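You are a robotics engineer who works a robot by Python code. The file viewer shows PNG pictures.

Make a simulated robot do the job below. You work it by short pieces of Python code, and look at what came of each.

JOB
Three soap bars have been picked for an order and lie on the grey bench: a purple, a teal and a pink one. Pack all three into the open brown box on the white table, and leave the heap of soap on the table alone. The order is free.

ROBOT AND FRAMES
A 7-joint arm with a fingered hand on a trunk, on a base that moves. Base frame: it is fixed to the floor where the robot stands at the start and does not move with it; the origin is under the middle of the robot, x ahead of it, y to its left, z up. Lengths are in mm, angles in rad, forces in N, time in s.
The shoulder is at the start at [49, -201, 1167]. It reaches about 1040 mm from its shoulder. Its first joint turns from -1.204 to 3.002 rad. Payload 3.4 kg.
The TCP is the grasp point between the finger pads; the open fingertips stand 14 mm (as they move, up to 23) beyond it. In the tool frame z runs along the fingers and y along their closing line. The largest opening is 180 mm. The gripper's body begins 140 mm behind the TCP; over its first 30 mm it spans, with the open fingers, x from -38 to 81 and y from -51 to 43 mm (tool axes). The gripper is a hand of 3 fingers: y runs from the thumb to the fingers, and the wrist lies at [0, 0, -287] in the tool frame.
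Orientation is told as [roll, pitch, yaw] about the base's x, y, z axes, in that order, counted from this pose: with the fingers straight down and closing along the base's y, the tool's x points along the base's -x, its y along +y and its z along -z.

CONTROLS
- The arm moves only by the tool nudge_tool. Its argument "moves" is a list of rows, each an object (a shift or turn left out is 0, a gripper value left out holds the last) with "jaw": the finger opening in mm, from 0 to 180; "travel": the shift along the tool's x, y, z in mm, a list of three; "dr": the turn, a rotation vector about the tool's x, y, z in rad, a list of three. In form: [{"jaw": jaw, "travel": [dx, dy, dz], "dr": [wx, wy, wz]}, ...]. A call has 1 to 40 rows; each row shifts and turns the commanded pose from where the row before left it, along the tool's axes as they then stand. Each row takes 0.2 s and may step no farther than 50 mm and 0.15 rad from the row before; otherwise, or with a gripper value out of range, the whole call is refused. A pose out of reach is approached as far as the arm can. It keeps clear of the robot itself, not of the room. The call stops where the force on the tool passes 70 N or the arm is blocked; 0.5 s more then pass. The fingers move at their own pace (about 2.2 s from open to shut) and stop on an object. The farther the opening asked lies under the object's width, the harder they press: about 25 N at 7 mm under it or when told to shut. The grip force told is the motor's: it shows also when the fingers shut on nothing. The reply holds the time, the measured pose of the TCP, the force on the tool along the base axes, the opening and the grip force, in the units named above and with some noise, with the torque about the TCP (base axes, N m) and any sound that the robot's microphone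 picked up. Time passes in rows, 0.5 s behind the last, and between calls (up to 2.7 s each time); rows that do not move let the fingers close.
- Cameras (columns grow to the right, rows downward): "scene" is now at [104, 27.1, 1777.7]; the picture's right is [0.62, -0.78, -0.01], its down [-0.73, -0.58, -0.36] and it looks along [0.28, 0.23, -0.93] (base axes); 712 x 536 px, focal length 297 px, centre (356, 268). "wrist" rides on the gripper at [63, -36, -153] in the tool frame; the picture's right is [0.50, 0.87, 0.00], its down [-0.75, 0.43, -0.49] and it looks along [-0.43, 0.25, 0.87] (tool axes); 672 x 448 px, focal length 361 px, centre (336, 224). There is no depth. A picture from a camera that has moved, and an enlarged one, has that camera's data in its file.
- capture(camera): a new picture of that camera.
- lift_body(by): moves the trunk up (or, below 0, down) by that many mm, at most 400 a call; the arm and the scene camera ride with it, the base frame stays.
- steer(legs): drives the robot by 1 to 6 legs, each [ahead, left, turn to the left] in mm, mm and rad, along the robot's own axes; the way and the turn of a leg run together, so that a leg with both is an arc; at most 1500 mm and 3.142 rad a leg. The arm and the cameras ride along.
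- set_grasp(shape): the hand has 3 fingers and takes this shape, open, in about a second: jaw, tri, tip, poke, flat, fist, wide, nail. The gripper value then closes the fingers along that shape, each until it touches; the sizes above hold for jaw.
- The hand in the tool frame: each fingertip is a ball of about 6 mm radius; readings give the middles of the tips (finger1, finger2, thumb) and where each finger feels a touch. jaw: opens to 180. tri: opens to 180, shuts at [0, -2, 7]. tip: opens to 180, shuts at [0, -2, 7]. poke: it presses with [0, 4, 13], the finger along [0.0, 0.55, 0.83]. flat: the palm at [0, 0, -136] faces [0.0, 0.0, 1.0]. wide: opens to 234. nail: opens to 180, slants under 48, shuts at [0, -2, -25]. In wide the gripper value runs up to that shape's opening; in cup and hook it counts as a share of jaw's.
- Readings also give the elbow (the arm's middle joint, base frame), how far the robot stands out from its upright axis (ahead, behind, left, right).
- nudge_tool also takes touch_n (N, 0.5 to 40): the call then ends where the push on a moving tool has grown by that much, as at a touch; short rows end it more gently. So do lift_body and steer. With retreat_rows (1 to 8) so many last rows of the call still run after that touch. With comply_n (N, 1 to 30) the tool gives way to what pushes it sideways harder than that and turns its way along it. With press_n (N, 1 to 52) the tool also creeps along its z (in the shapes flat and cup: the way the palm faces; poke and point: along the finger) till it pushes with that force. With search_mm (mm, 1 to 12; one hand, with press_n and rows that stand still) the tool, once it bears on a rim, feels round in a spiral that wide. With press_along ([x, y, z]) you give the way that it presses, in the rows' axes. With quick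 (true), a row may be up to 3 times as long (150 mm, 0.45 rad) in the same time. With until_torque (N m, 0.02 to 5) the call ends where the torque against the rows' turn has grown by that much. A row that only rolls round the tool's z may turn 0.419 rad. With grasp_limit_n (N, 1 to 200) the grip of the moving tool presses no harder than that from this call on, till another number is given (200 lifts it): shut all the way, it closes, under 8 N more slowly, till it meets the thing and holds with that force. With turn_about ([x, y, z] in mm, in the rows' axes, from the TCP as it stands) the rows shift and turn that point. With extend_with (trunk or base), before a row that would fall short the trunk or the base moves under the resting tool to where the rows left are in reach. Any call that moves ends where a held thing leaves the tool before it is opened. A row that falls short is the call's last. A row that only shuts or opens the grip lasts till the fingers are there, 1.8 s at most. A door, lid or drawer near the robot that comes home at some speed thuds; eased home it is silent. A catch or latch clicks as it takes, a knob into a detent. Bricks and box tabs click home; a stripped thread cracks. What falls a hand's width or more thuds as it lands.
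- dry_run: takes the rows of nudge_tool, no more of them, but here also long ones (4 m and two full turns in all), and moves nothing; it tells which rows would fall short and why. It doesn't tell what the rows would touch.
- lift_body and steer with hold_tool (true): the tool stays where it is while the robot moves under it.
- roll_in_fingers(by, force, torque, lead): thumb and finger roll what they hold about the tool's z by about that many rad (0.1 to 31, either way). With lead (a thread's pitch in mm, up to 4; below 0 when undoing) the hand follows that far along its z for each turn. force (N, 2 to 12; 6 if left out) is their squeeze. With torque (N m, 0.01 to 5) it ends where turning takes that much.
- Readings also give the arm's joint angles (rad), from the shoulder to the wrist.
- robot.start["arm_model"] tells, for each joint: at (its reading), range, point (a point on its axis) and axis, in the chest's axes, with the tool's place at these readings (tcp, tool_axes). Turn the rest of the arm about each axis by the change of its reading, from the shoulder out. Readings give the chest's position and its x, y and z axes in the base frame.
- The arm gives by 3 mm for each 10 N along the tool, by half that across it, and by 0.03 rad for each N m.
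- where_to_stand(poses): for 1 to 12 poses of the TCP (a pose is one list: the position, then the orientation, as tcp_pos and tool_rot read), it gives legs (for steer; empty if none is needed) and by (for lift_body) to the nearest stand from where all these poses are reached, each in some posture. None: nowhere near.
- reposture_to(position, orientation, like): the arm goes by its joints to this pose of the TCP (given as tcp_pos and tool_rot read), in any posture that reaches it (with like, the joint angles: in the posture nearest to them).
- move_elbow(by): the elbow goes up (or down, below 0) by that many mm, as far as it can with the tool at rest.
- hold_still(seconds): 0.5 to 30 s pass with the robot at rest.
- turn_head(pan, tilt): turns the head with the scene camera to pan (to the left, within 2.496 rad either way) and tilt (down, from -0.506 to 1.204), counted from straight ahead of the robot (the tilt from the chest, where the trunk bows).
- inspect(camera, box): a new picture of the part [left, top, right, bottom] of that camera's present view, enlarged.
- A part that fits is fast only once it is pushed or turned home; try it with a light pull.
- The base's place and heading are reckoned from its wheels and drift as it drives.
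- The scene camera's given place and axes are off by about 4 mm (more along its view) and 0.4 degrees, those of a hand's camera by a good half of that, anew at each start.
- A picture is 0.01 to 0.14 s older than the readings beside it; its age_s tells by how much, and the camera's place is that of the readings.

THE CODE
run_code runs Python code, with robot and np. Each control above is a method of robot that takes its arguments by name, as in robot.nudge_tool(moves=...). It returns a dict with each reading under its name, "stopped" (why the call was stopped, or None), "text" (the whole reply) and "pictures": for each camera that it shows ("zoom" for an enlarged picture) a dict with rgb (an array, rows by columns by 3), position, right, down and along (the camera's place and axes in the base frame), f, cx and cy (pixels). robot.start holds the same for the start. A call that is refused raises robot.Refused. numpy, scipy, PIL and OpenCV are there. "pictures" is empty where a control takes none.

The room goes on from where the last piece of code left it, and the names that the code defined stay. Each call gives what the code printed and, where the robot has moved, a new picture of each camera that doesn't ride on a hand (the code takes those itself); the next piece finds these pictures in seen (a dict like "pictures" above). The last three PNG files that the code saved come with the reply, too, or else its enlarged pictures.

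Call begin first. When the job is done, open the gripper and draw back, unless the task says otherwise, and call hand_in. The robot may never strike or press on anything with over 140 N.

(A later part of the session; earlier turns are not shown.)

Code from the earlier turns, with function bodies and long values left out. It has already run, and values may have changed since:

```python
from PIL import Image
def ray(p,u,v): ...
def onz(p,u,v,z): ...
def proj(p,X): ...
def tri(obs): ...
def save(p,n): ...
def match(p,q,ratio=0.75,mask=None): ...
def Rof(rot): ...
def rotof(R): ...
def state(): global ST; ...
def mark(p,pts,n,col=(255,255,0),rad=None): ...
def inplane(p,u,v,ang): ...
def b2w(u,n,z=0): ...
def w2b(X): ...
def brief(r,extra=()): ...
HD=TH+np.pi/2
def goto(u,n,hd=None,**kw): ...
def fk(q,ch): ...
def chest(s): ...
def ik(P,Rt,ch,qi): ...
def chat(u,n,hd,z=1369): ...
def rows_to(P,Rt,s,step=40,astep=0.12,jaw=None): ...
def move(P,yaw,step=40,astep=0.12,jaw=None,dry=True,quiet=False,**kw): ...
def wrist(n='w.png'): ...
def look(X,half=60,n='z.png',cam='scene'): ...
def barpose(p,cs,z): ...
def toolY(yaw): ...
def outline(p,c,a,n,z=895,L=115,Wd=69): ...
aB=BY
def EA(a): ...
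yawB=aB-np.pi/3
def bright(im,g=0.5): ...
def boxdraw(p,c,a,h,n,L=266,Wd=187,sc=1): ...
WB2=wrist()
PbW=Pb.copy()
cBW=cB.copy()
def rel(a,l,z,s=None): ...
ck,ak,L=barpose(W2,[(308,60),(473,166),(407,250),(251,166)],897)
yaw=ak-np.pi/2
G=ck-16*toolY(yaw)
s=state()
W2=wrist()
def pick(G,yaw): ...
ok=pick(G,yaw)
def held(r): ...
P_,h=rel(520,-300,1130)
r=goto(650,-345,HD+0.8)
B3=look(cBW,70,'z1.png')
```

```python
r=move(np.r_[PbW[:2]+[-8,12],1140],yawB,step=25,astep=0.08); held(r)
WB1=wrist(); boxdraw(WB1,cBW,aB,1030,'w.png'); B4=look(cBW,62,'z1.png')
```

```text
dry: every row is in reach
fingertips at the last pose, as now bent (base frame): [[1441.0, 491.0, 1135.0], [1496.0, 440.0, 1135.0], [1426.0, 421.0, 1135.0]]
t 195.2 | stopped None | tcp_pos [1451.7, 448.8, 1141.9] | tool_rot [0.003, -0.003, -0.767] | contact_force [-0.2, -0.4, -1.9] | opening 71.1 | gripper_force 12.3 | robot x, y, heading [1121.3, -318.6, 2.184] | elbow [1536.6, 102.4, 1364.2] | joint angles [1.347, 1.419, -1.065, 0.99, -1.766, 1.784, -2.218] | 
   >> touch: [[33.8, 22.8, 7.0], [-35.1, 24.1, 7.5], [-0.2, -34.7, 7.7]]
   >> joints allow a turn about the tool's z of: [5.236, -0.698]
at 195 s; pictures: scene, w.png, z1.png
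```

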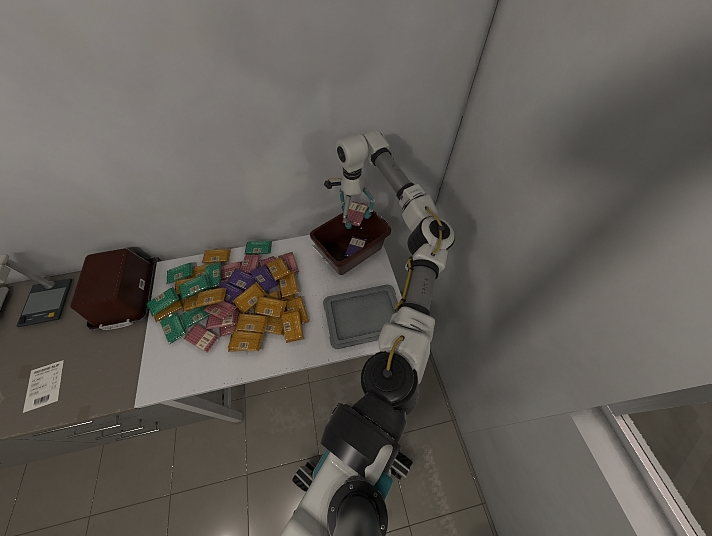

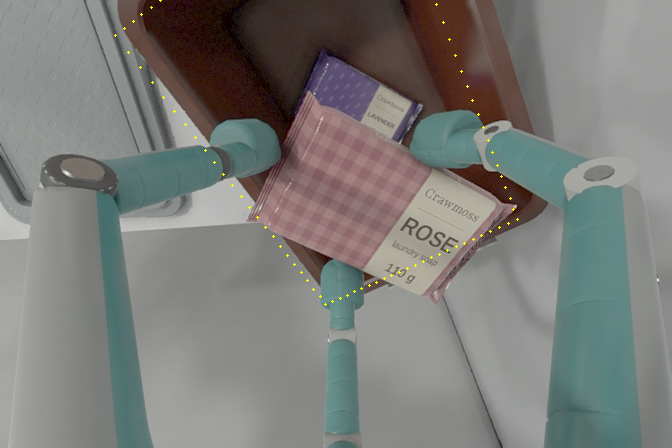

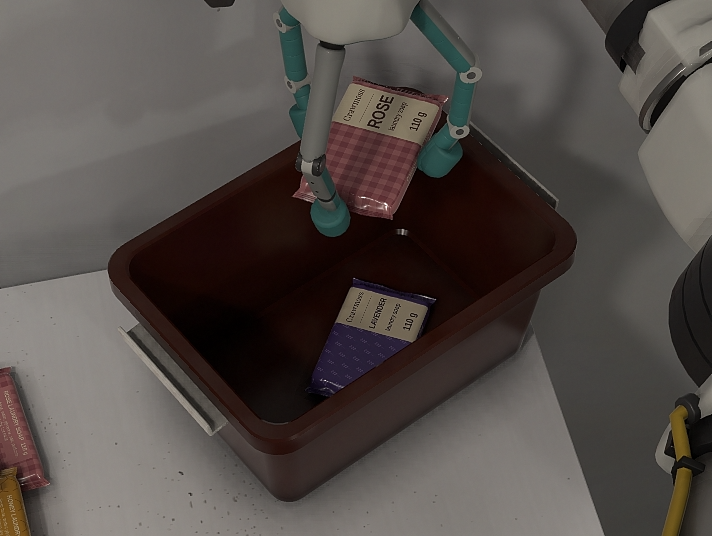

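```python
off=np.mean([onz(WB1,*a_,910)-onz(WB2,*b_,910) for a_,b_ in (((322,52),(321,52)),((423,107),(422,107)))],axis=0); print(off)
cB=cBW+off; Pb=PbW+off
def lower(Pb,zexp):
    r=move(np.r_[Pb[:2],1060],yawB,step=20,dry=False,quiet=True); held(r)
    r=move(np.r_[Pb[:2],zexp+12],yawB,step=5,dry=False,touch_n=3)
    if r['stopped'] is None:
        r=move(np.r_[Pb[:2],zexp-10],yawB,step=1.5,dry=False,touch_n=2.5)
    print(r['moment']); return r
r=lower(Pb,934)
boxdraw(wrist(),cB,aB,1030,'w.png'); look(cB,62,'z1.png');
```

```text
[-4.7 13.7  0. ]
t 203.2 | stopped None | tcp_pos [1453.8, 447.6, 946.9] | tool_rot [-0.003, -0.005, -0.759] | contact_force [0.2, 0.3, -1.2] | opening 70.8 | gripper_force 12.0 | robot x, y, heading [1121.3, -318.6, 2.184] | elbow [1527.2, 106.4, 1326.9] | joint angles [0.965, 1.368, -1.185, 0.916, -1.541, 1.332, -2.244] | 
   >> touch: [[34.1, 23.0, 6.6], [-34.9, 24.1, 7.0], [-0.3, -33.4, 6.5]]
   >> joints allow a turn about the tool's z of: [5.236, -0.698]
t 206.6 | stopped stopped in row 12: the force on the tool changed by as much as was asked; the commanded pose now lies on the row's line, as far along as the tool got | tcp_pos [1452.4, 448.7, 934.3] | tool_rot [0.003, -0.001, -0.767] | contact_force [-0.4, -0.9, 0.3] | opening 71.1 | gripper_force 12.8 | robot x, y, heading [1121.4, -318.6, 2.184] | elbow [1523.9, 105.0, 1319.3] | joint angles [0.941, 1.358, -1.189, 0.904, -1.532, 1.302, -2.243] | 
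   >> touch: [[34.3, 22.2, 7.0], [-34.8, 23.4, 7.2], [-0.5, -33.8, 6.5]]
   >> joints allow a turn about the tool's z of: [5.236, -0.698]
   >> stopped in row 12: the force on the tool changed by as much as was asked; the commanded pose now lies on the row's line, as far along as the tool got
[0.06, 0.0, 0.02]
at 207 s; pictures: scene, w.png, z1.png
```

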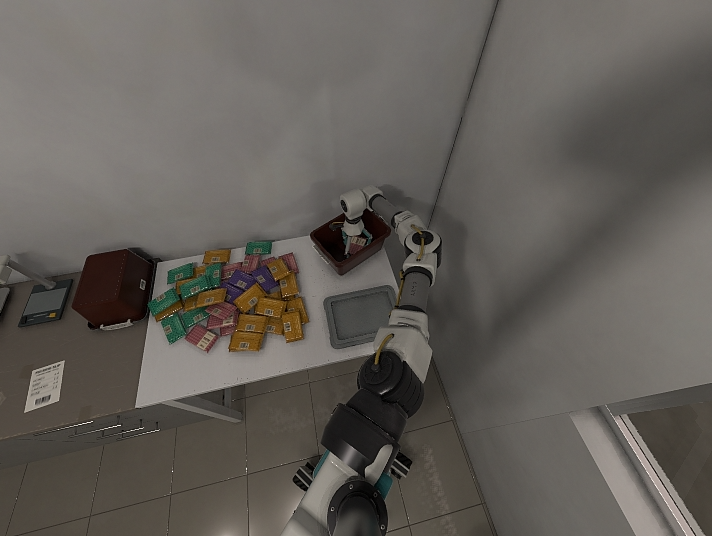

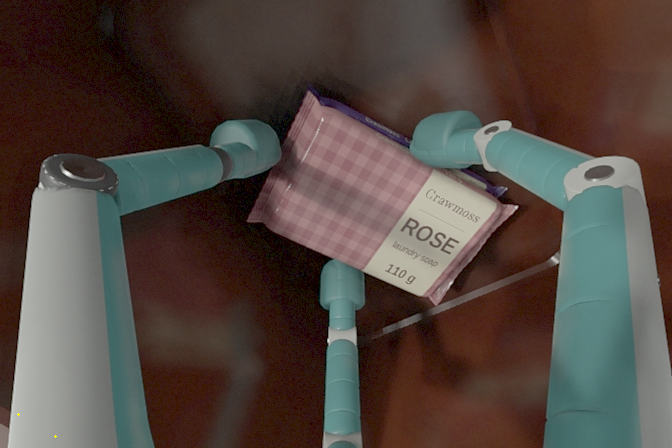

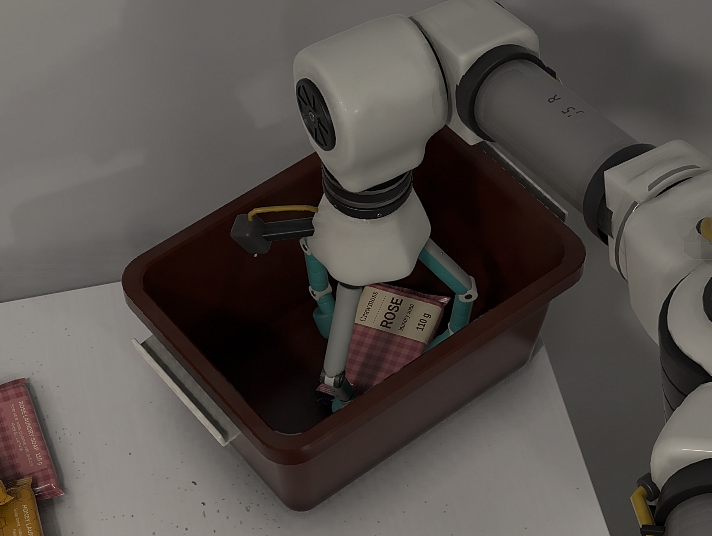

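```python
def release(Pb):
    r=robot.nudge_tool(moves=[{'jaw':96},{},{},{}]); brief(r)
    r=move(np.r_[Pb[:2],1040],yawB,step=5,dry=False,touch_n=4)
    assert r['stopped'] is None
    return move(np.r_[Pb[:2],1140],yawB,step=25,dry=False)
release(Pb)
WB3=wrist(); boxdraw(WB3,cB,aB,1030,'w.png'); B5=look(cB,62,'z1.png'); Pb2=Pb.copy(); cB2=cB.copy()
```

```text
t 208.4 | stopped None | tcp_pos [1452.2, 448.8, 934.2] | tool_rot [0.001, -0.003, -0.767] | contact_force [-0.2, 0.0, -0.2] | opening 96.0 | gripper_force 0.0 | robot x, y, heading [1121.3, -318.6, 2.184] | elbow [1523.9, 105.0, 1319.3] | 
   >> mean force: [0.09, -0.05, 0.05]
   >> joints allow a turn about the tool's z of: [5.236, -0.698]
t 213.8 | stopped None | tcp_pos [1451.9, 447.6, 1038.2] | tool_rot [-0.004, 0.006, -0.766] | contact_force [-0.5, 0.0, 0.7] | opening 96.0 | gripper_force 0.0 | robot x, y, heading [1121.3, -318.6, 2.184] | elbow [1540.5, 96.9, 1351.7] | joint angles [1.093, 1.433, -1.107, 0.998, -1.618, 1.52, -2.208] | 
   >> joints allow a turn about the tool's z of: [5.236, -0.698]
t 215.9 | stopped None | tcp_pos [1451.9, 449.1, 1142.1] | tool_rot [-0.002, -0.003, -0.758] | contact_force [0.4, -0.5, -0.1] | opening 95.9 | gripper_force 0.0 | robot x, y, heading [1121.3, -318.6, 2.184] | elbow [1531.5, 100.8, 1365.2] | joint angles [1.292, 1.415, -1.007, 0.988, -1.773, 1.78, -2.229] | 
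   >> joints allow a turn about the tool's z of: [5.236, -0.698]
at 216 s; pictures: scene, w.png, z1.png
```

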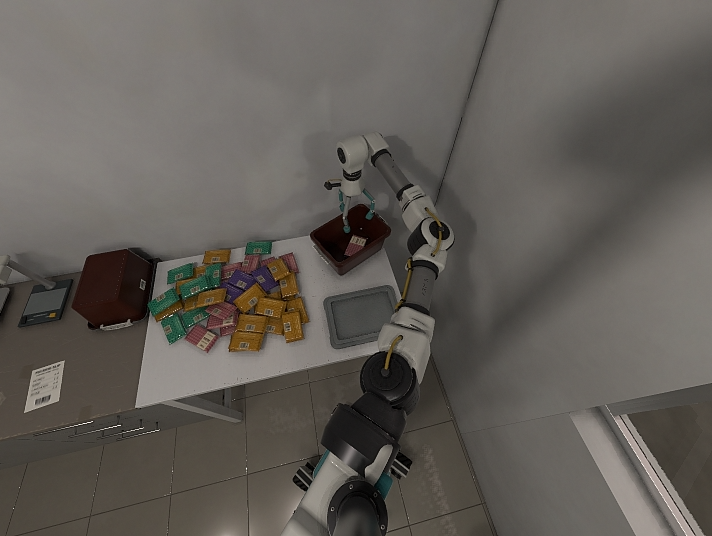

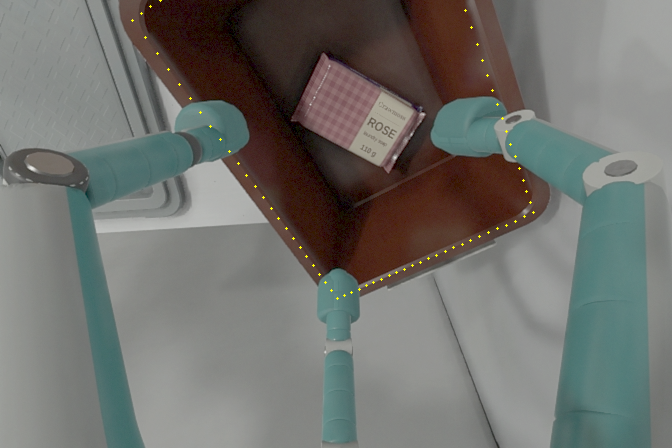

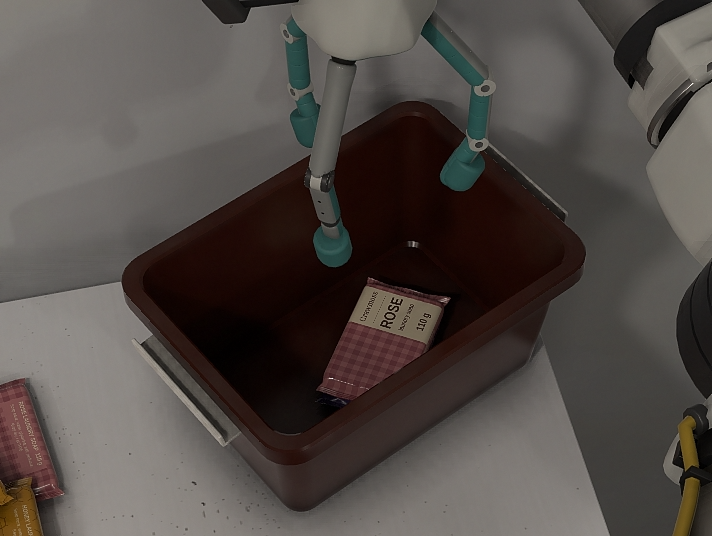

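```python
P_,h=rel(520,-230,1150)
r=move(P_,h+np.pi,step=30,astep=0.1)
r=goto(560,-560,HD+0.5)
r=goto(-640,-540,HD+0.5)
robot.turn_head(pan=-0.5,tilt=1.1)
robot.hold_still(seconds=1.5)
Z3=look(b2w(-570,98,897),45,'z2.png')
```

```text
dry: every row is in reach
fingertips at the last pose, as now bent (base frame): [[1005.0, 293.0, 1140.0], [1060.0, 215.0, 1140.0], [966.0, 208.0, 1139.0]]
t 221.1 | stopped None | tcp_pos [1010.6, 239.4, 1147.0] | tool_rot [0.009, 0.003, -0.957] | contact_force [-0.4, -0.5, 0.3] | opening 95.9 | gripper_force 0.1 | robot x, y, heading [1121.4, -318.5, 2.184] | elbow [1349.8, 193.2, 1349.3] | joint angles [1.445, 0.881, -1.22, 1.649, -1.649, 1.833, -0.829] | 
   >> joints allow a turn about the tool's z of: [3.84, -2.094]
t 224.7 | stopped None | tcp_pos [1062.9, 55.8, 1147.1] | tool_rot [0.003, 0.004, -1.263] | contact_force [0.4, 0.4, -0.1] | opening 96.0 | gripper_force 0.0 | robot x, y, heading [1001.6, -517.2, 1.881] | elbow [1368.5, -91.9, 1350.0] | 
base in bench frame [ 564.8 -561.3    0. ]
t 231.7 | stopped None | tcp_pos [-112.0, 306.1, 1146.6] | tool_rot [0.005, 0.005, -1.266] | contact_force [-0.3, 0.9, 0.2] | opening 96.0 | gripper_force 0.1 | robot x, y, heading [-173.0, -264.0, 1.878] | elbow [196.2, 156.1, 1351.9] | 
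base in bench frame [-636.5 -532.7    0. ]
at 234 s; pictures: scene, z2.png
```

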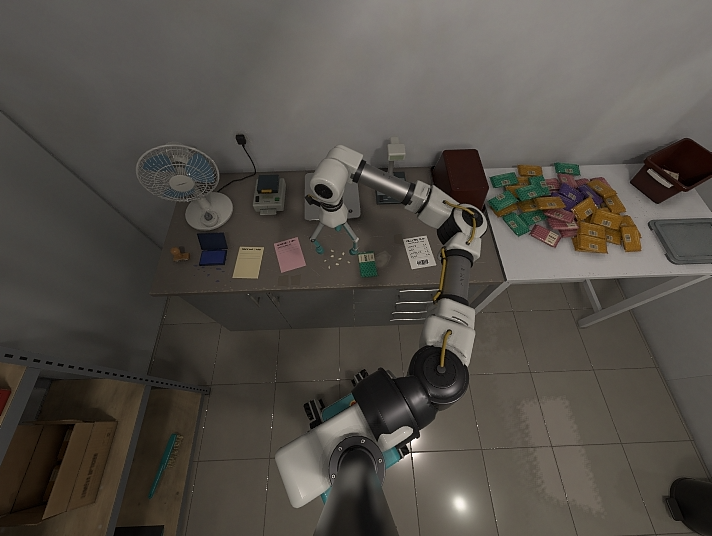

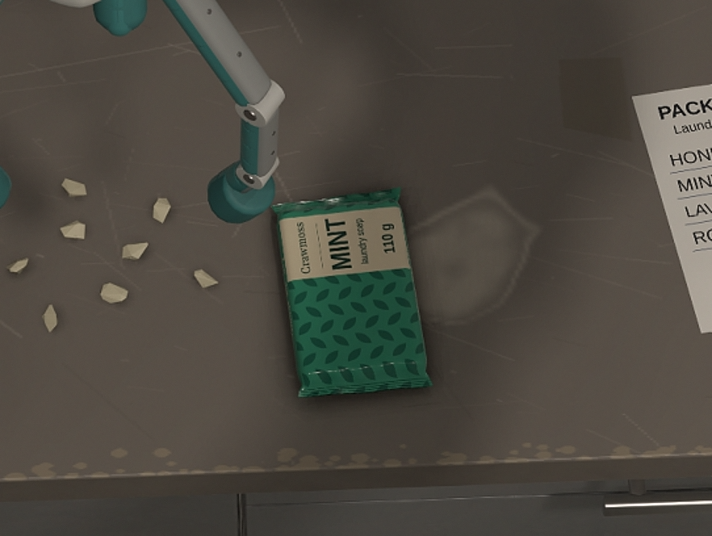

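```python
ct,at,L=barpose(Z3,[(272,205),(401,189),(433,385),(299,397)],897); print(ct,w2b(ct),np.degrees(at),L)
yaw=at+np.pi/2; G=ct-16*toolY(yaw)
r=move(np.r_[G[:2],1060],yaw,step=25,astep=0.1,jaw=110)
r=move(np.r_[G[:2],950],yaw,step=15,dry=False)
robot.hold_still(seconds=1)
W2=wrist(); outline(W2,ct,at,'w.png',z=897)
```

```text
[  5.3 332.8 897. ] [-573.2   87.   897. ] 85.8171487451136 [ 70.1 117.3  69.4 114.3]
dry: every row is in reach
fingertips at the last pose, as now bent (base frame): [[53.0, 318.0, 1053.0], [-42.0, 325.0, 1053.0], [12.0, 402.0, 1053.0]]
t 239.6 | stopped None | tcp_pos [7.4, 349.9, 1060.7] | tool_rot [-0.004, -0.002, 3.067] | contact_force [-0.3, -0.1, -0.8] | opening 108.8 | gripper_force 0.1 | robot x, y, heading [-173.2, -264.1, 1.878] | elbow [262.2, 101.0, 1320.1] | joint angles [1.237, 1.098, -1.162, 1.567, -1.728, 1.672, 0.813] | 
   >> joints allow a turn about the tool's z of: [2.094, -3.665]
t 242.3 | stopped None | tcp_pos [6.2, 346.7, 949.3] | tool_rot [0.004, 0.003, 3.069] | contact_force [0.1, -0.6, -0.6] | opening 108.8 | gripper_force 0.0 | robot x, y, heading [-173.2, -264.1, 1.878] | elbow [259.7, 102.0, 1286.4] | joint angles [1.091, 1.065, -1.237, 1.503, -1.798, 1.466, 0.796] | 
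   >> joints allow a turn about the tool's z of: [2.269, -3.665]
at 243 s; pictures: scene, w.png
```

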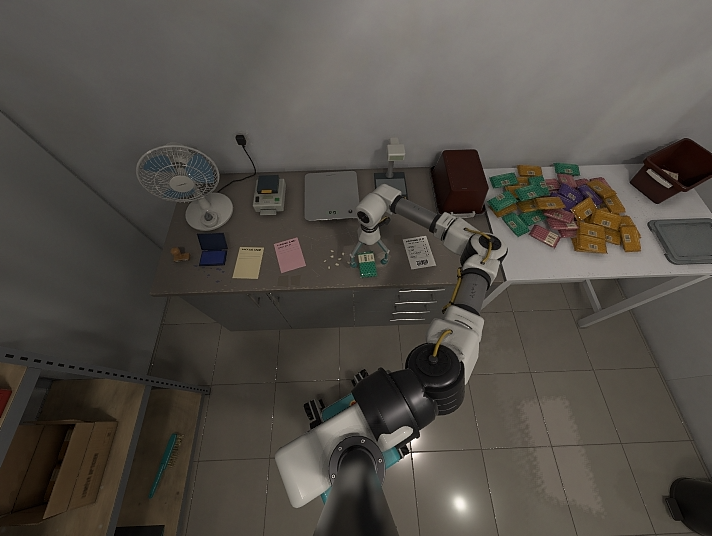

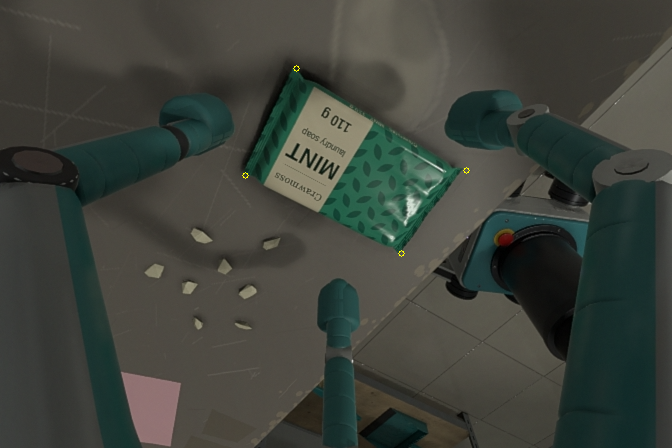

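```python
ct,at,L=barpose(W2,[(295,68),(465,170),(400,253),(245,174)],897); print(ct,np.degrees(at),L)
yaw=at+np.pi/2; G=ct-16*toolY(yaw)
chip=onz(W2,272,243,890); pad=G+Rof([0,0,yaw])@np.array([-57,33,0]); print('chip to pad centre',np.linalg.norm((chip-pad)[:2]))
r=move(np.r_[G[:2],930],yaw,step=8,dry=False)
W3=wrist(); outline(W3,ct,at,'w.png',z=897)
d=np.abs(W3['rgb'][tuple(proj(W3,np.r_[ct[:2]+25*toolY(yaw)[:2],905]).astype(int)[::-1])].astype(int)); print(d)
if d[1]>d[0]+15:
    ok=pick(G,yaw); print(ok); wrist('w2.png')
```

```text
[  5.4 333.5 897. ] 85.59954952289989 [114.7  69.2 114.8  68.2]
chip to pad centre 42.15459380284278
t 245.1 | stopped None | tcp_pos [6.3, 349.0, 929.0] | tool_rot [0.006, 0.003, 3.069] | contact_force [0.0, 0.6, -1.0] | opening 108.8 | gripper_force 0.1 | robot x, y, heading [-173.2, -264.1, 1.878] | elbow [255.2, 101.2, 1280.7] | joint angles [1.066, 1.049, -1.244, 1.471, -1.808, 1.435, 0.782] | 
   >> joints allow a turn about the tool's z of: [2.269, -3.665]
[54 96 77]
t 247.2 | stopped None | tcp_pos [8.1, 350.1, 913.6] | tool_rot [0.0, 0.003, 3.06] | contact_force [-0.1, -0.2, -0.4] | opening 108.8 | gripper_force 0.1 | robot x, y, heading [-173.2, -264.1, 1.878] | elbow [254.0, 103.9, 1270.3] | joint angles [1.044, 1.04, -1.251, 1.459, -1.824, 1.4, 0.789] | 
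   >> joints allow a turn about the tool's z of: [2.269, -3.665]
t 250.4 | stopped stopped in row 11: the force on the tool changed by as much as was asked; the commanded pose now lies on the row's line, as far along as the tool got | tcp_pos [7.4, 349.4, 901.8] | tool_rot [-0.005, -0.003, 3.058] | contact_force [-0.1, 0.4, 1.8] | opening 108.7 | gripper_force 0.1 | robot x, y, heading [-173.2, -264.1, 1.878] | elbow [249.0, 101.0, 1268.3] | joint angles [1.028, 1.035, -1.251, 1.443, -1.829, 1.377, 0.784] | 
   >> touch: [[53.8, 32.1, 14.3], -, -]
   >> joints allow a turn about the tool's z of: [2.269, -3.665]
   >> stopped in row 11: the force on the tool changed by as much as was asked; the commanded pose now lies on the row's line, as far along as the tool got
t 253.7 | stopped None | tcp_pos [5.2, 350.9, 903.4] | tool_rot [-0.005, -0.003, 3.058] | contact_force [0.1, 0.3, -0.4] | opening 73.2 | gripper_force 12.1 | robot x, y, heading [-173.2, -264.1, 1.878] | elbow [252.0, 99.6, 1267.6] | fingertips [[36.9, 21.0, 7.2], [-39.3, 21.2, 7.1], [0.0, -40.1, 5.9]] | 
   >> mean force: [0.16, 0.15, 0.03]
   >> touch: [[33.2, 20.8, 7.7], [-35.7, 22.1, 7.4], [0.3, -37.0, 6.1]]
   >> joints allow a turn about the tool's z of: [2.269, -3.665]
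t 255.4 | stopped None | tcp_pos [6.3, 349.3, 928.1] | tool_rot [-0.006, -0.003, 3.058] | contact_force [0.3, -0.2, -1.8] | opening 72.1 | gripper_force 11.9 | robot x, y, heading [-173.2, -264.1, 1.878] | elbow [257.6, 101.8, 1277.5] | fingertips [[37.4, 22.0, 6.7], [-38.3, 22.6, 7.3], [-0.1, -39.3, 6.5]] | 
   >> mean force: [0.04, -0.02, -0.98]
   >> touch: [[33.2, 22.1, 6.7], [-36.2, 23.7, 7.5], [-0.4, -35.3, 6.0]]
   >> joints allow a turn about the tool's z of: [2.269, -3.665]
True
at 255 s; pictures: scene, w.png, w1.png, w2.png
```

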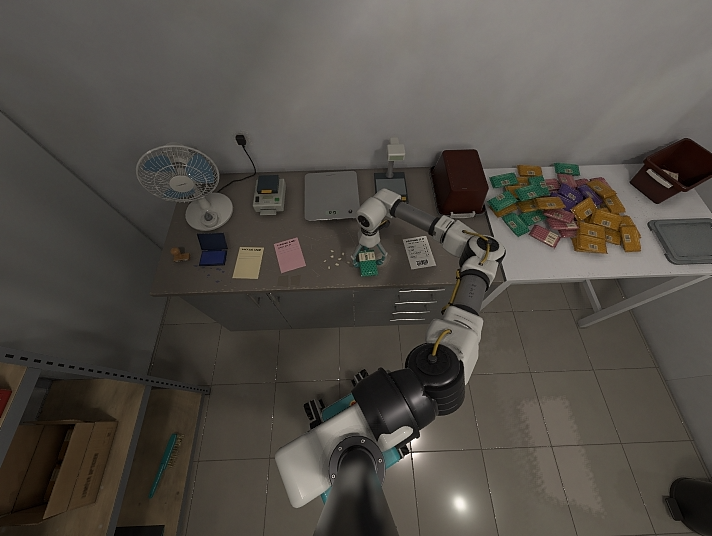

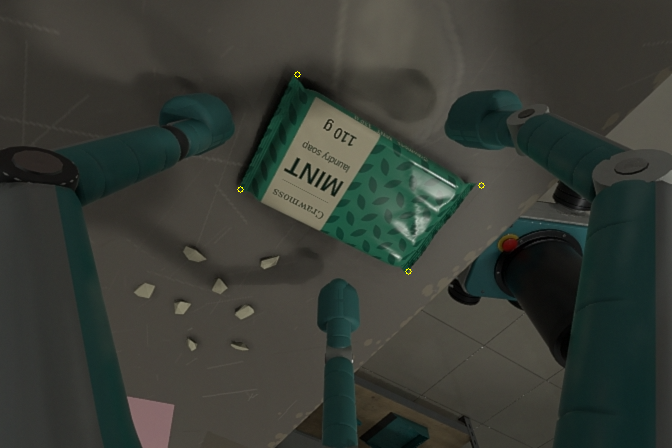

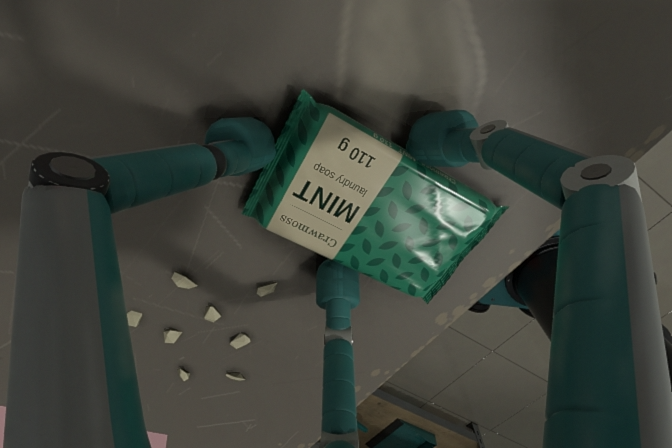

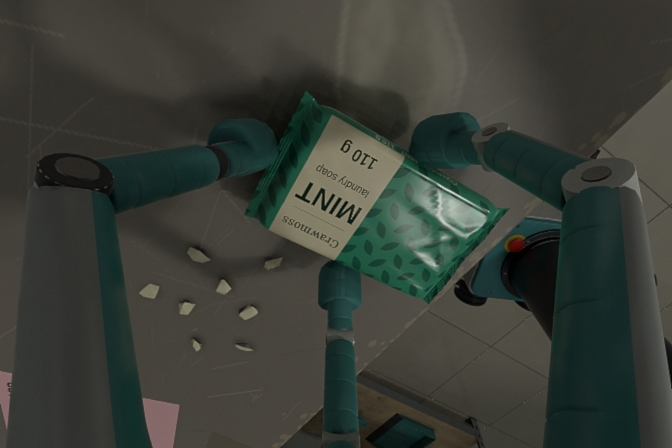

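```python
r=move(np.r_[G[:2],1000],yaw,dry=False,step=20,quiet=True); held(r)
P_,h=rel(520,-300,1130)
r=move(P_,h+np.pi,step=25,astep=0.08); held(r)
r=goto(600,-540,HD+0.8); held(r)
r=goto(640,-335,HD+0.8); held(r)
robot.turn_head(pan=-1.0,tilt=1.0)
B3=look(cB2,70,'z1.png'); boxdraw(B3,cB2,aB,1030,'z1.png'); wrist('w.png');
```

```text
dry: every row is in reach
fingertips at the last pose, as now bent (base frame): [[-35.0, 365.0, 1123.0], [-11.0, 292.0, 1123.0], [-83.0, 310.0, 1123.0]]
t 264.0 | stopped None | tcp_pos [-46.5, 322.2, 1130.4] | tool_rot [-0.004, -0.003, -1.262] | contact_force [0.1, 0.8, -0.8] | opening 72.5 | gripper_force 12.2 | robot x, y, heading [-173.2, -264.1, 1.878] | elbow [240.8, 129.2, 1342.8] | joint angles [1.391, 1.021, -1.196, 1.639, -1.655, 1.799, -0.979] | 
   >> touch: [[33.3, 23.0, 7.4], [-35.3, 23.6, 6.9], [0.7, -35.1, 6.6]]
   >> joints allow a turn about the tool's z of: [4.014, -1.92]
t 272.7 | stopped None | tcp_pos [979.7, 100.4, 1131.2] | tool_rot [0.002, 0.001, -0.958] | contact_force [-0.4, 0.2, -0.1] | opening 72.3 | gripper_force 11.7 | robot x, y, heading [1034.5, -494.4, 2.187] | elbow [1313.9, 2.3, 1342.8] | 
   >> touch: [[34.3, 23.1, 6.9], [-35.0, 24.1, 6.9], [0.4, -35.5, 6.0]]
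base in bench frame [ 592.8 -532.8    0. ]
t 275.7 | stopped None | tcp_pos [1055.2, 280.2, 1131.3] | tool_rot [0.01, 0.002, -0.953] | contact_force [-0.7, -0.7, -0.9] | opening 71.8 | gripper_force 12.0 | robot x, y, heading [1115.2, -309.8, 2.185] | elbow [1391.6, 188.7, 1340.9] | 
   >> touch: [[34.7, 22.9, 6.7], [-35.1, 23.6, 7.0], [-0.1, -34.7, 7.3]]
base in bench frame [ 637.5 -336.3    0. ]
at 277 s; pictures: scene, z1.png, w.png
```

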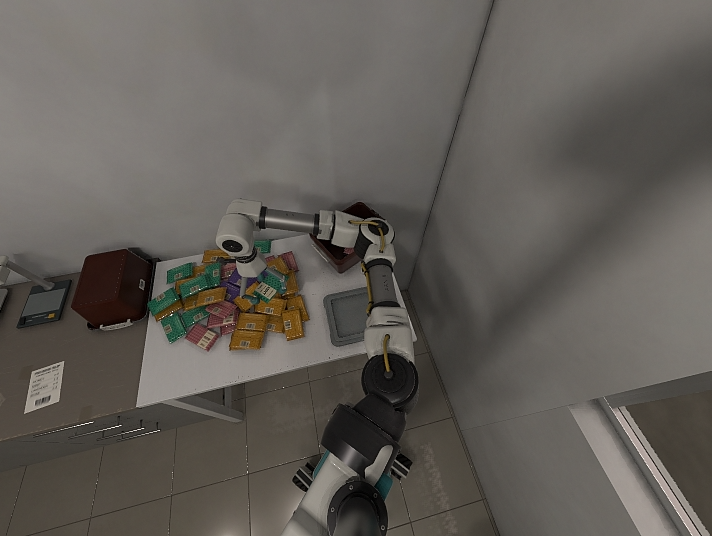

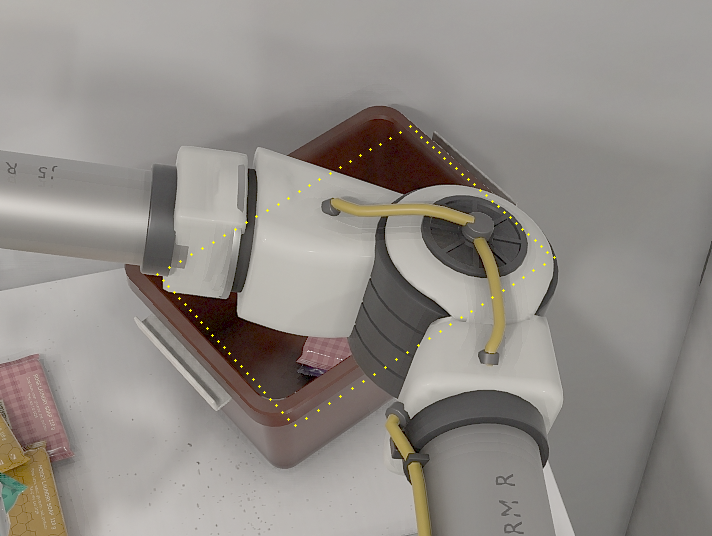

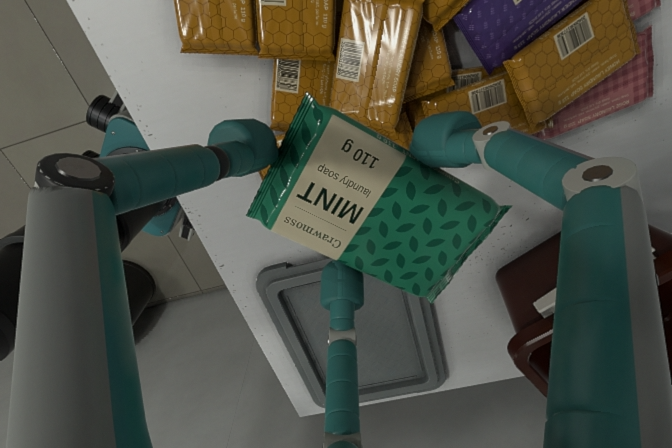

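```python
r=move(np.r_[Pb2[:2]+[-11,18],1140],yawB,step=25,astep=0.08); held(r)
WB1=wrist(); boxdraw(WB1,cB2+[-11,18,0],aB,1030,'w.png'); B4=look(cB2,62,'z1.png')
```

```text
dry: every row is in reach
fingertips at the last pose, as now bent (base frame): [[1431.0, 509.0, 1132.0], [1487.0, 458.0, 1132.0], [1415.0, 439.0, 1133.0]]
t 281.6 | stopped None | tcp_pos [1441.1, 467.9, 1137.3] | tool_rot [0.0, 0.0, -0.764] | contact_force [-0.7, 0.2, -1.2] | opening 72.2 | gripper_force 12.3 | robot x, y, heading [1115.2, -309.8, 2.185] | elbow [1514.5, 117.1, 1368.1] | joint angles [1.365, 1.393, -1.089, 0.941, -1.773, 1.765, -2.243] | 
   >> touch: [[34.1, 23.0, 6.9], [-34.9, 23.6, 6.8], [0.0, -34.9, 6.3]]
   >> joints allow a turn about the tool's z of: [5.236, -0.698]
at 282 s; pictures: scene, w.png, z1.png
```

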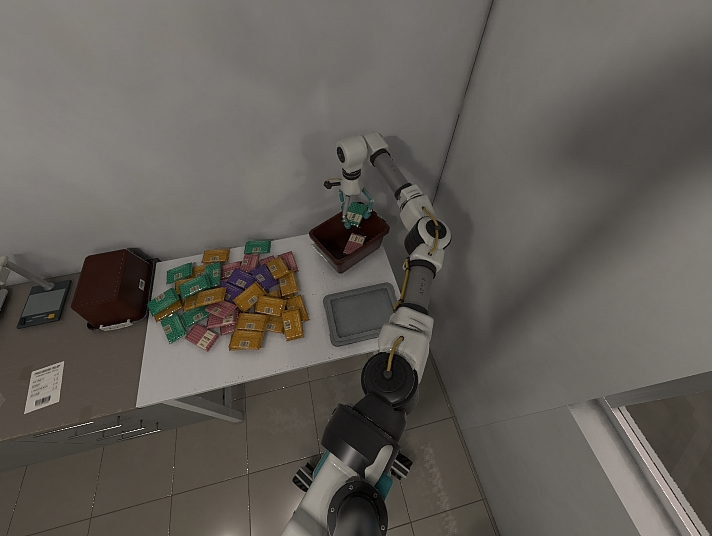

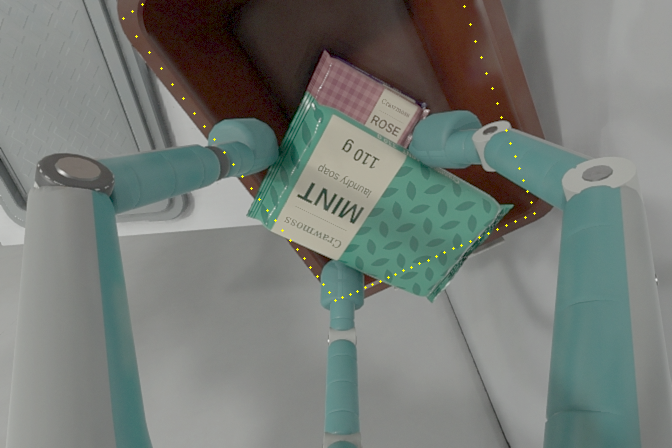

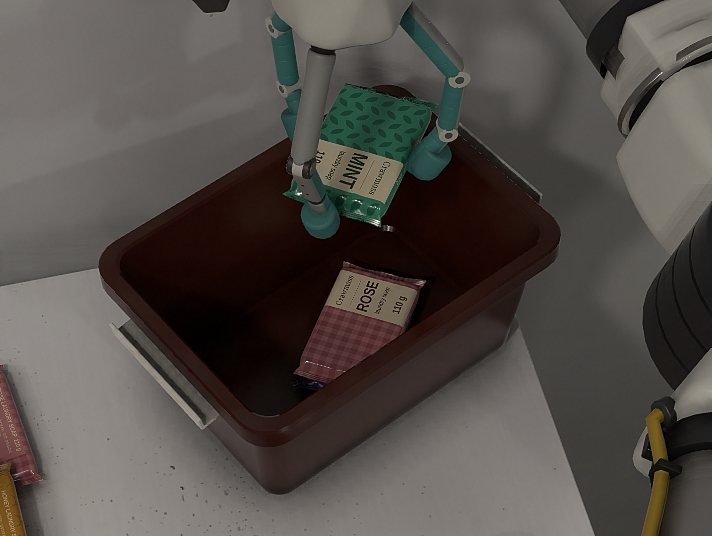

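```python
off=np.mean([onz(WB1,*a_,927)-onz(WB3,*b_,927) for a_,b_ in (((325,51),(323,53)),((429,108),(425,111)))],axis=0); print(off)
cB=cB2+off; Pb=Pb2+off
r=lower(Pb,951)
boxdraw(wrist(),cB,aB,1030,'w.png'); look(cB,62,'z1.png');
```

```text
[-11.   23.2   0. ]
t 288.7 | stopped None | tcp_pos [1439.3, 472.0, 963.8] | tool_rot [0.0, -0.001, -0.764] | contact_force [-0.3, 0.5, -1.1] | opening 72.1 | gripper_force 12.0 | robot x, y, heading [1115.2, -309.8, 2.185] | elbow [1504.4, 122.2, 1326.3] | joint angles [0.977, 1.326, -1.121, 0.845, -1.592, 1.379, -2.271] | 
   >> touch: [[34.1, 23.1, 6.4], [-35.1, 24.4, 7.5], [-0.5, -34.0, 5.3]]
   >> joints allow a turn about the tool's z of: [5.236, -0.698]
t 292.3 | stopped stopped in row 13: the force on the tool changed by as much as was asked; the commanded pose now lies on the row's line, as far along as the tool got | tcp_pos [1442.2, 473.0, 949.2] | tool_rot [0.0, -0.001, -0.764] | contact_force [0.5, 0.2, 0.2] | opening 72.0 | gripper_force 11.4 | robot x, y, heading [1115.2, -309.9, 2.185] | elbow [1502.2, 121.9, 1319.0] | joint angles [0.955, 1.311, -1.122, 0.817, -1.583, 1.353, -2.286] | 
   >> touch: [[34.6, 22.3, 7.1], [-34.8, 24.3, 7.3], [0.0, -34.2, 7.6]]
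   >> joints allow a turn about the tool's z of: [5.236, -0.698]
   >> stopped in row 13: the force on the tool changed by as much as was asked; the commanded pose now lies on the row's line, as far along as the tool got
[-0.02, 0.02, 0.01]
at 292 s; pictures: scene, w.png, z1.png
```

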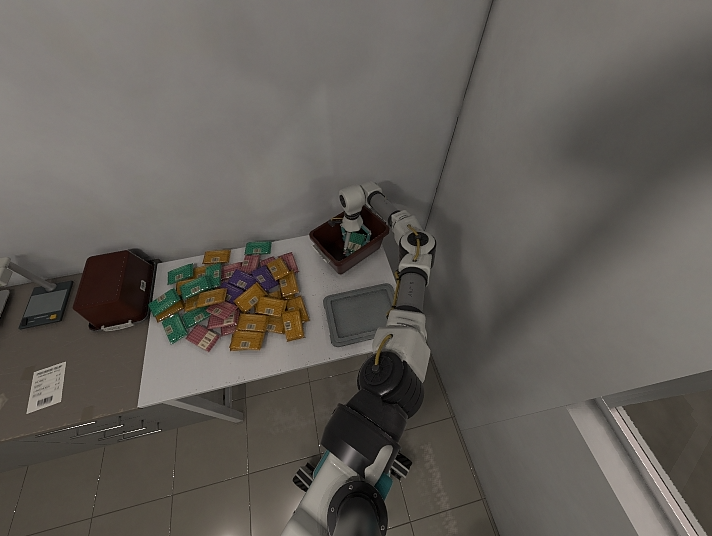

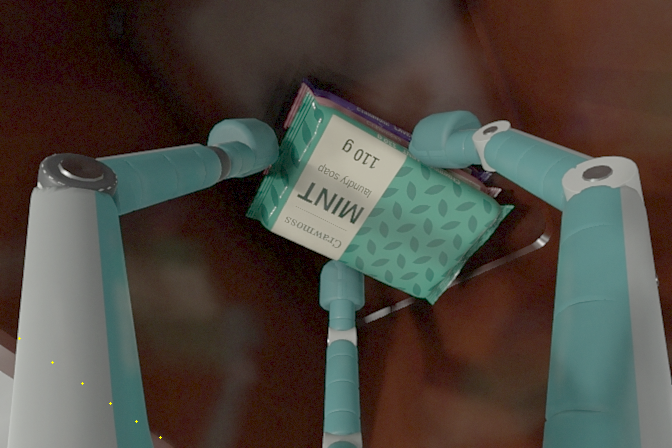

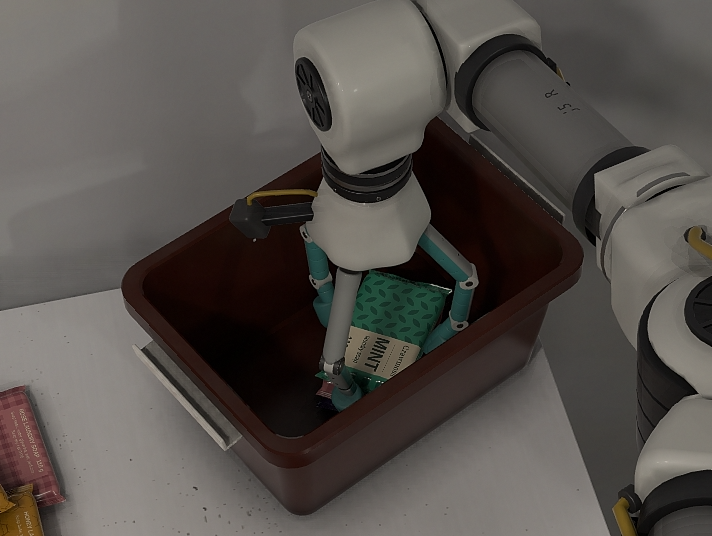

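```python
release(Pb)
boxdraw(wrist(),cB,aB,1030,'w.png')
P_,h=rel(330,-330,1170)
r=move(P_,h+np.pi,step=30,astep=0.1,jaw=180)
r=goto(500,-560,HD+0.3)
robot.hold_still(seconds=3)
robot.turn_head(pan=-0.3,tilt=1.0)
z=look(cB,50,'z1.png'); Image.fromarray(bright(z['rgb'],0.65)).save('z1.png')
look(b2w(330,330,920),100,'z2.png');
```

```text
t 294.1 | stopped None | tcp_pos [1442.1, 473.2, 948.9] | tool_rot [0.0, -0.001, -0.764] | contact_force [-0.4, 0.9, 0.2] | opening 96.4 | gripper_force 0.1 | robot x, y, heading [1115.2, -309.8, 2.185] | elbow [1502.2, 121.9, 1319.0] | 
   >> mean force: [-0.02, 0.0, 0.27]
   >> joints allow a turn about the tool's z of: [5.236, -0.698]
t 298.9 | stopped None | tcp_pos [1440.1, 470.7, 1041.6] | tool_rot [0.001, -0.001, -0.764] | contact_force [-0.7, 0.7, -0.1] | opening 96.4 | gripper_force 0.0 | robot x, y, heading [1115.2, -309.8, 2.185] | elbow [1517.1, 115.2, 1347.8] | joint angles [1.096, 1.379, -1.075, 0.916, -1.663, 1.534, -2.243] | 
   >> joints allow a turn about the tool's z of: [5.236, -0.698]
t 300.8 | stopped None | tcp_pos [1441.1, 469.9, 1139.3] | tool_rot [0.0, -0.001, -0.764] | contact_force [0.6, -0.9, 1.0] | opening 96.4 | gripper_force 0.1 | robot x, y, heading [1115.2, -309.8, 2.185] | elbow [1510.5, 120.5, 1361.9] | joint angles [1.342, 1.375, -1.035, 0.92, -1.803, 1.782, -2.253] | 
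   >> joints allow a turn about the tool's z of: [5.236, -0.698]
dry: every row is in reach
fingertips at the last pose, as now bent (base frame): [[1189.0, 205.0, 1161.0], [1243.0, 128.0, 1161.0], [1150.0, 120.0, 1160.0]]
t 305.1 | stopped None | tcp_pos [1193.0, 151.3, 1170.0] | tool_rot [0.008, -0.002, -0.955] | contact_force [-0.6, -0.4, 0.2] | opening 180.2 | gripper_force 0.2 | robot x, y, heading [1115.1, -309.8, 2.185] | elbow [1532.0, 106.3, 1364.5] | joint angles [1.211, 1.431, -0.935, 2.175, -1.461, 1.836, -0.829] | 
   >> joints allow a turn about the tool's z of: [3.84, -2.094]
t 309.8 | stopped None | tcp_pos [1233.6, -135.6, 1170.2] | tool_rot [0.005, -0.006, -1.467] | contact_force [0.7, 0.0, 0.4] | opening 180.2 | gripper_force 0.1 | robot x, y, heading [937.2, -500.1, 1.682] | elbow [1502.6, -331.8, 1364.0] | 
base in bench frame [ 498.3 -556.6    0. ]
at 314 s; pictures: scene, w.png, z1.png, z2.png
```

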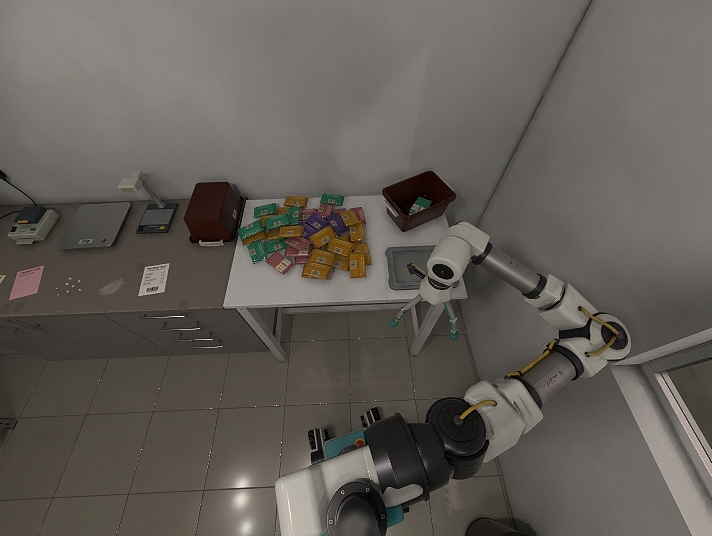

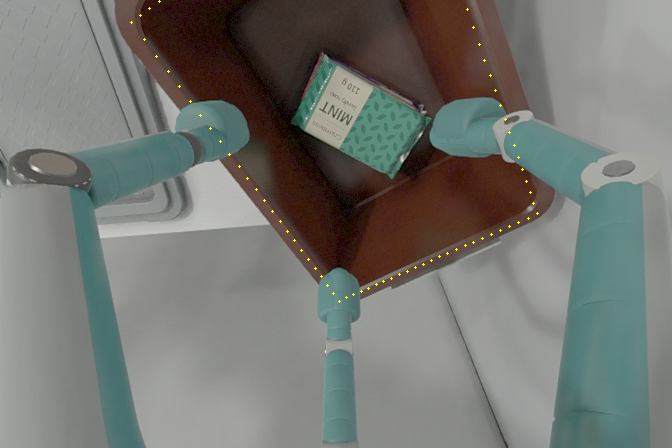

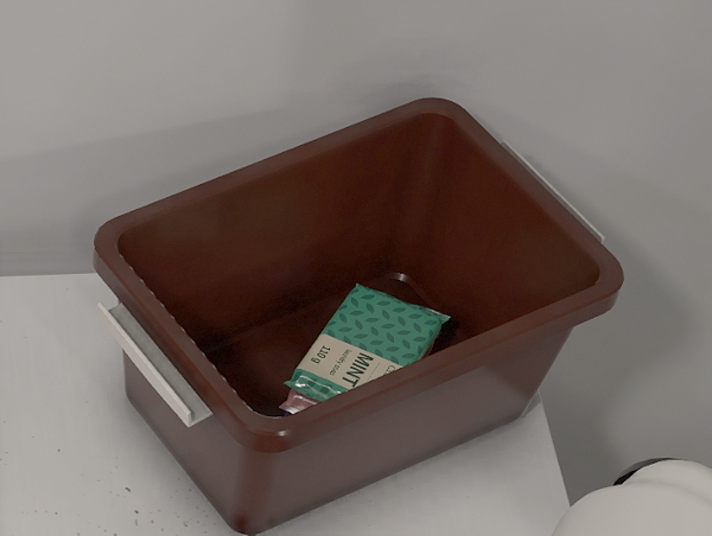

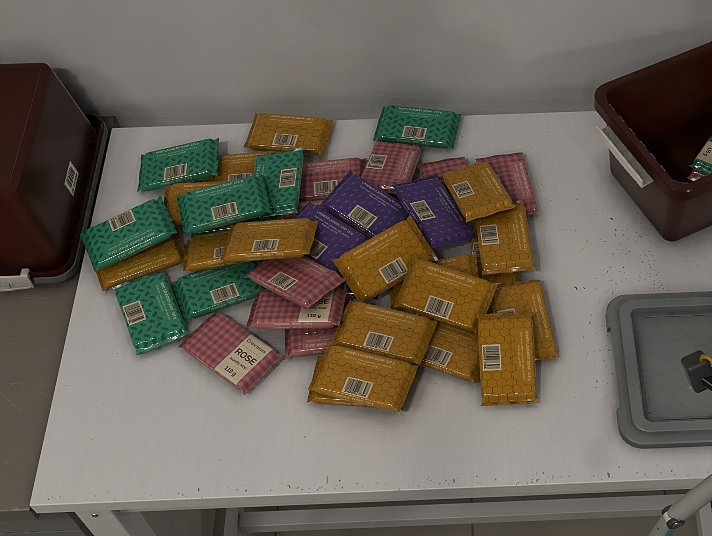

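Request:
hand_in()

```text
Handed in.
```

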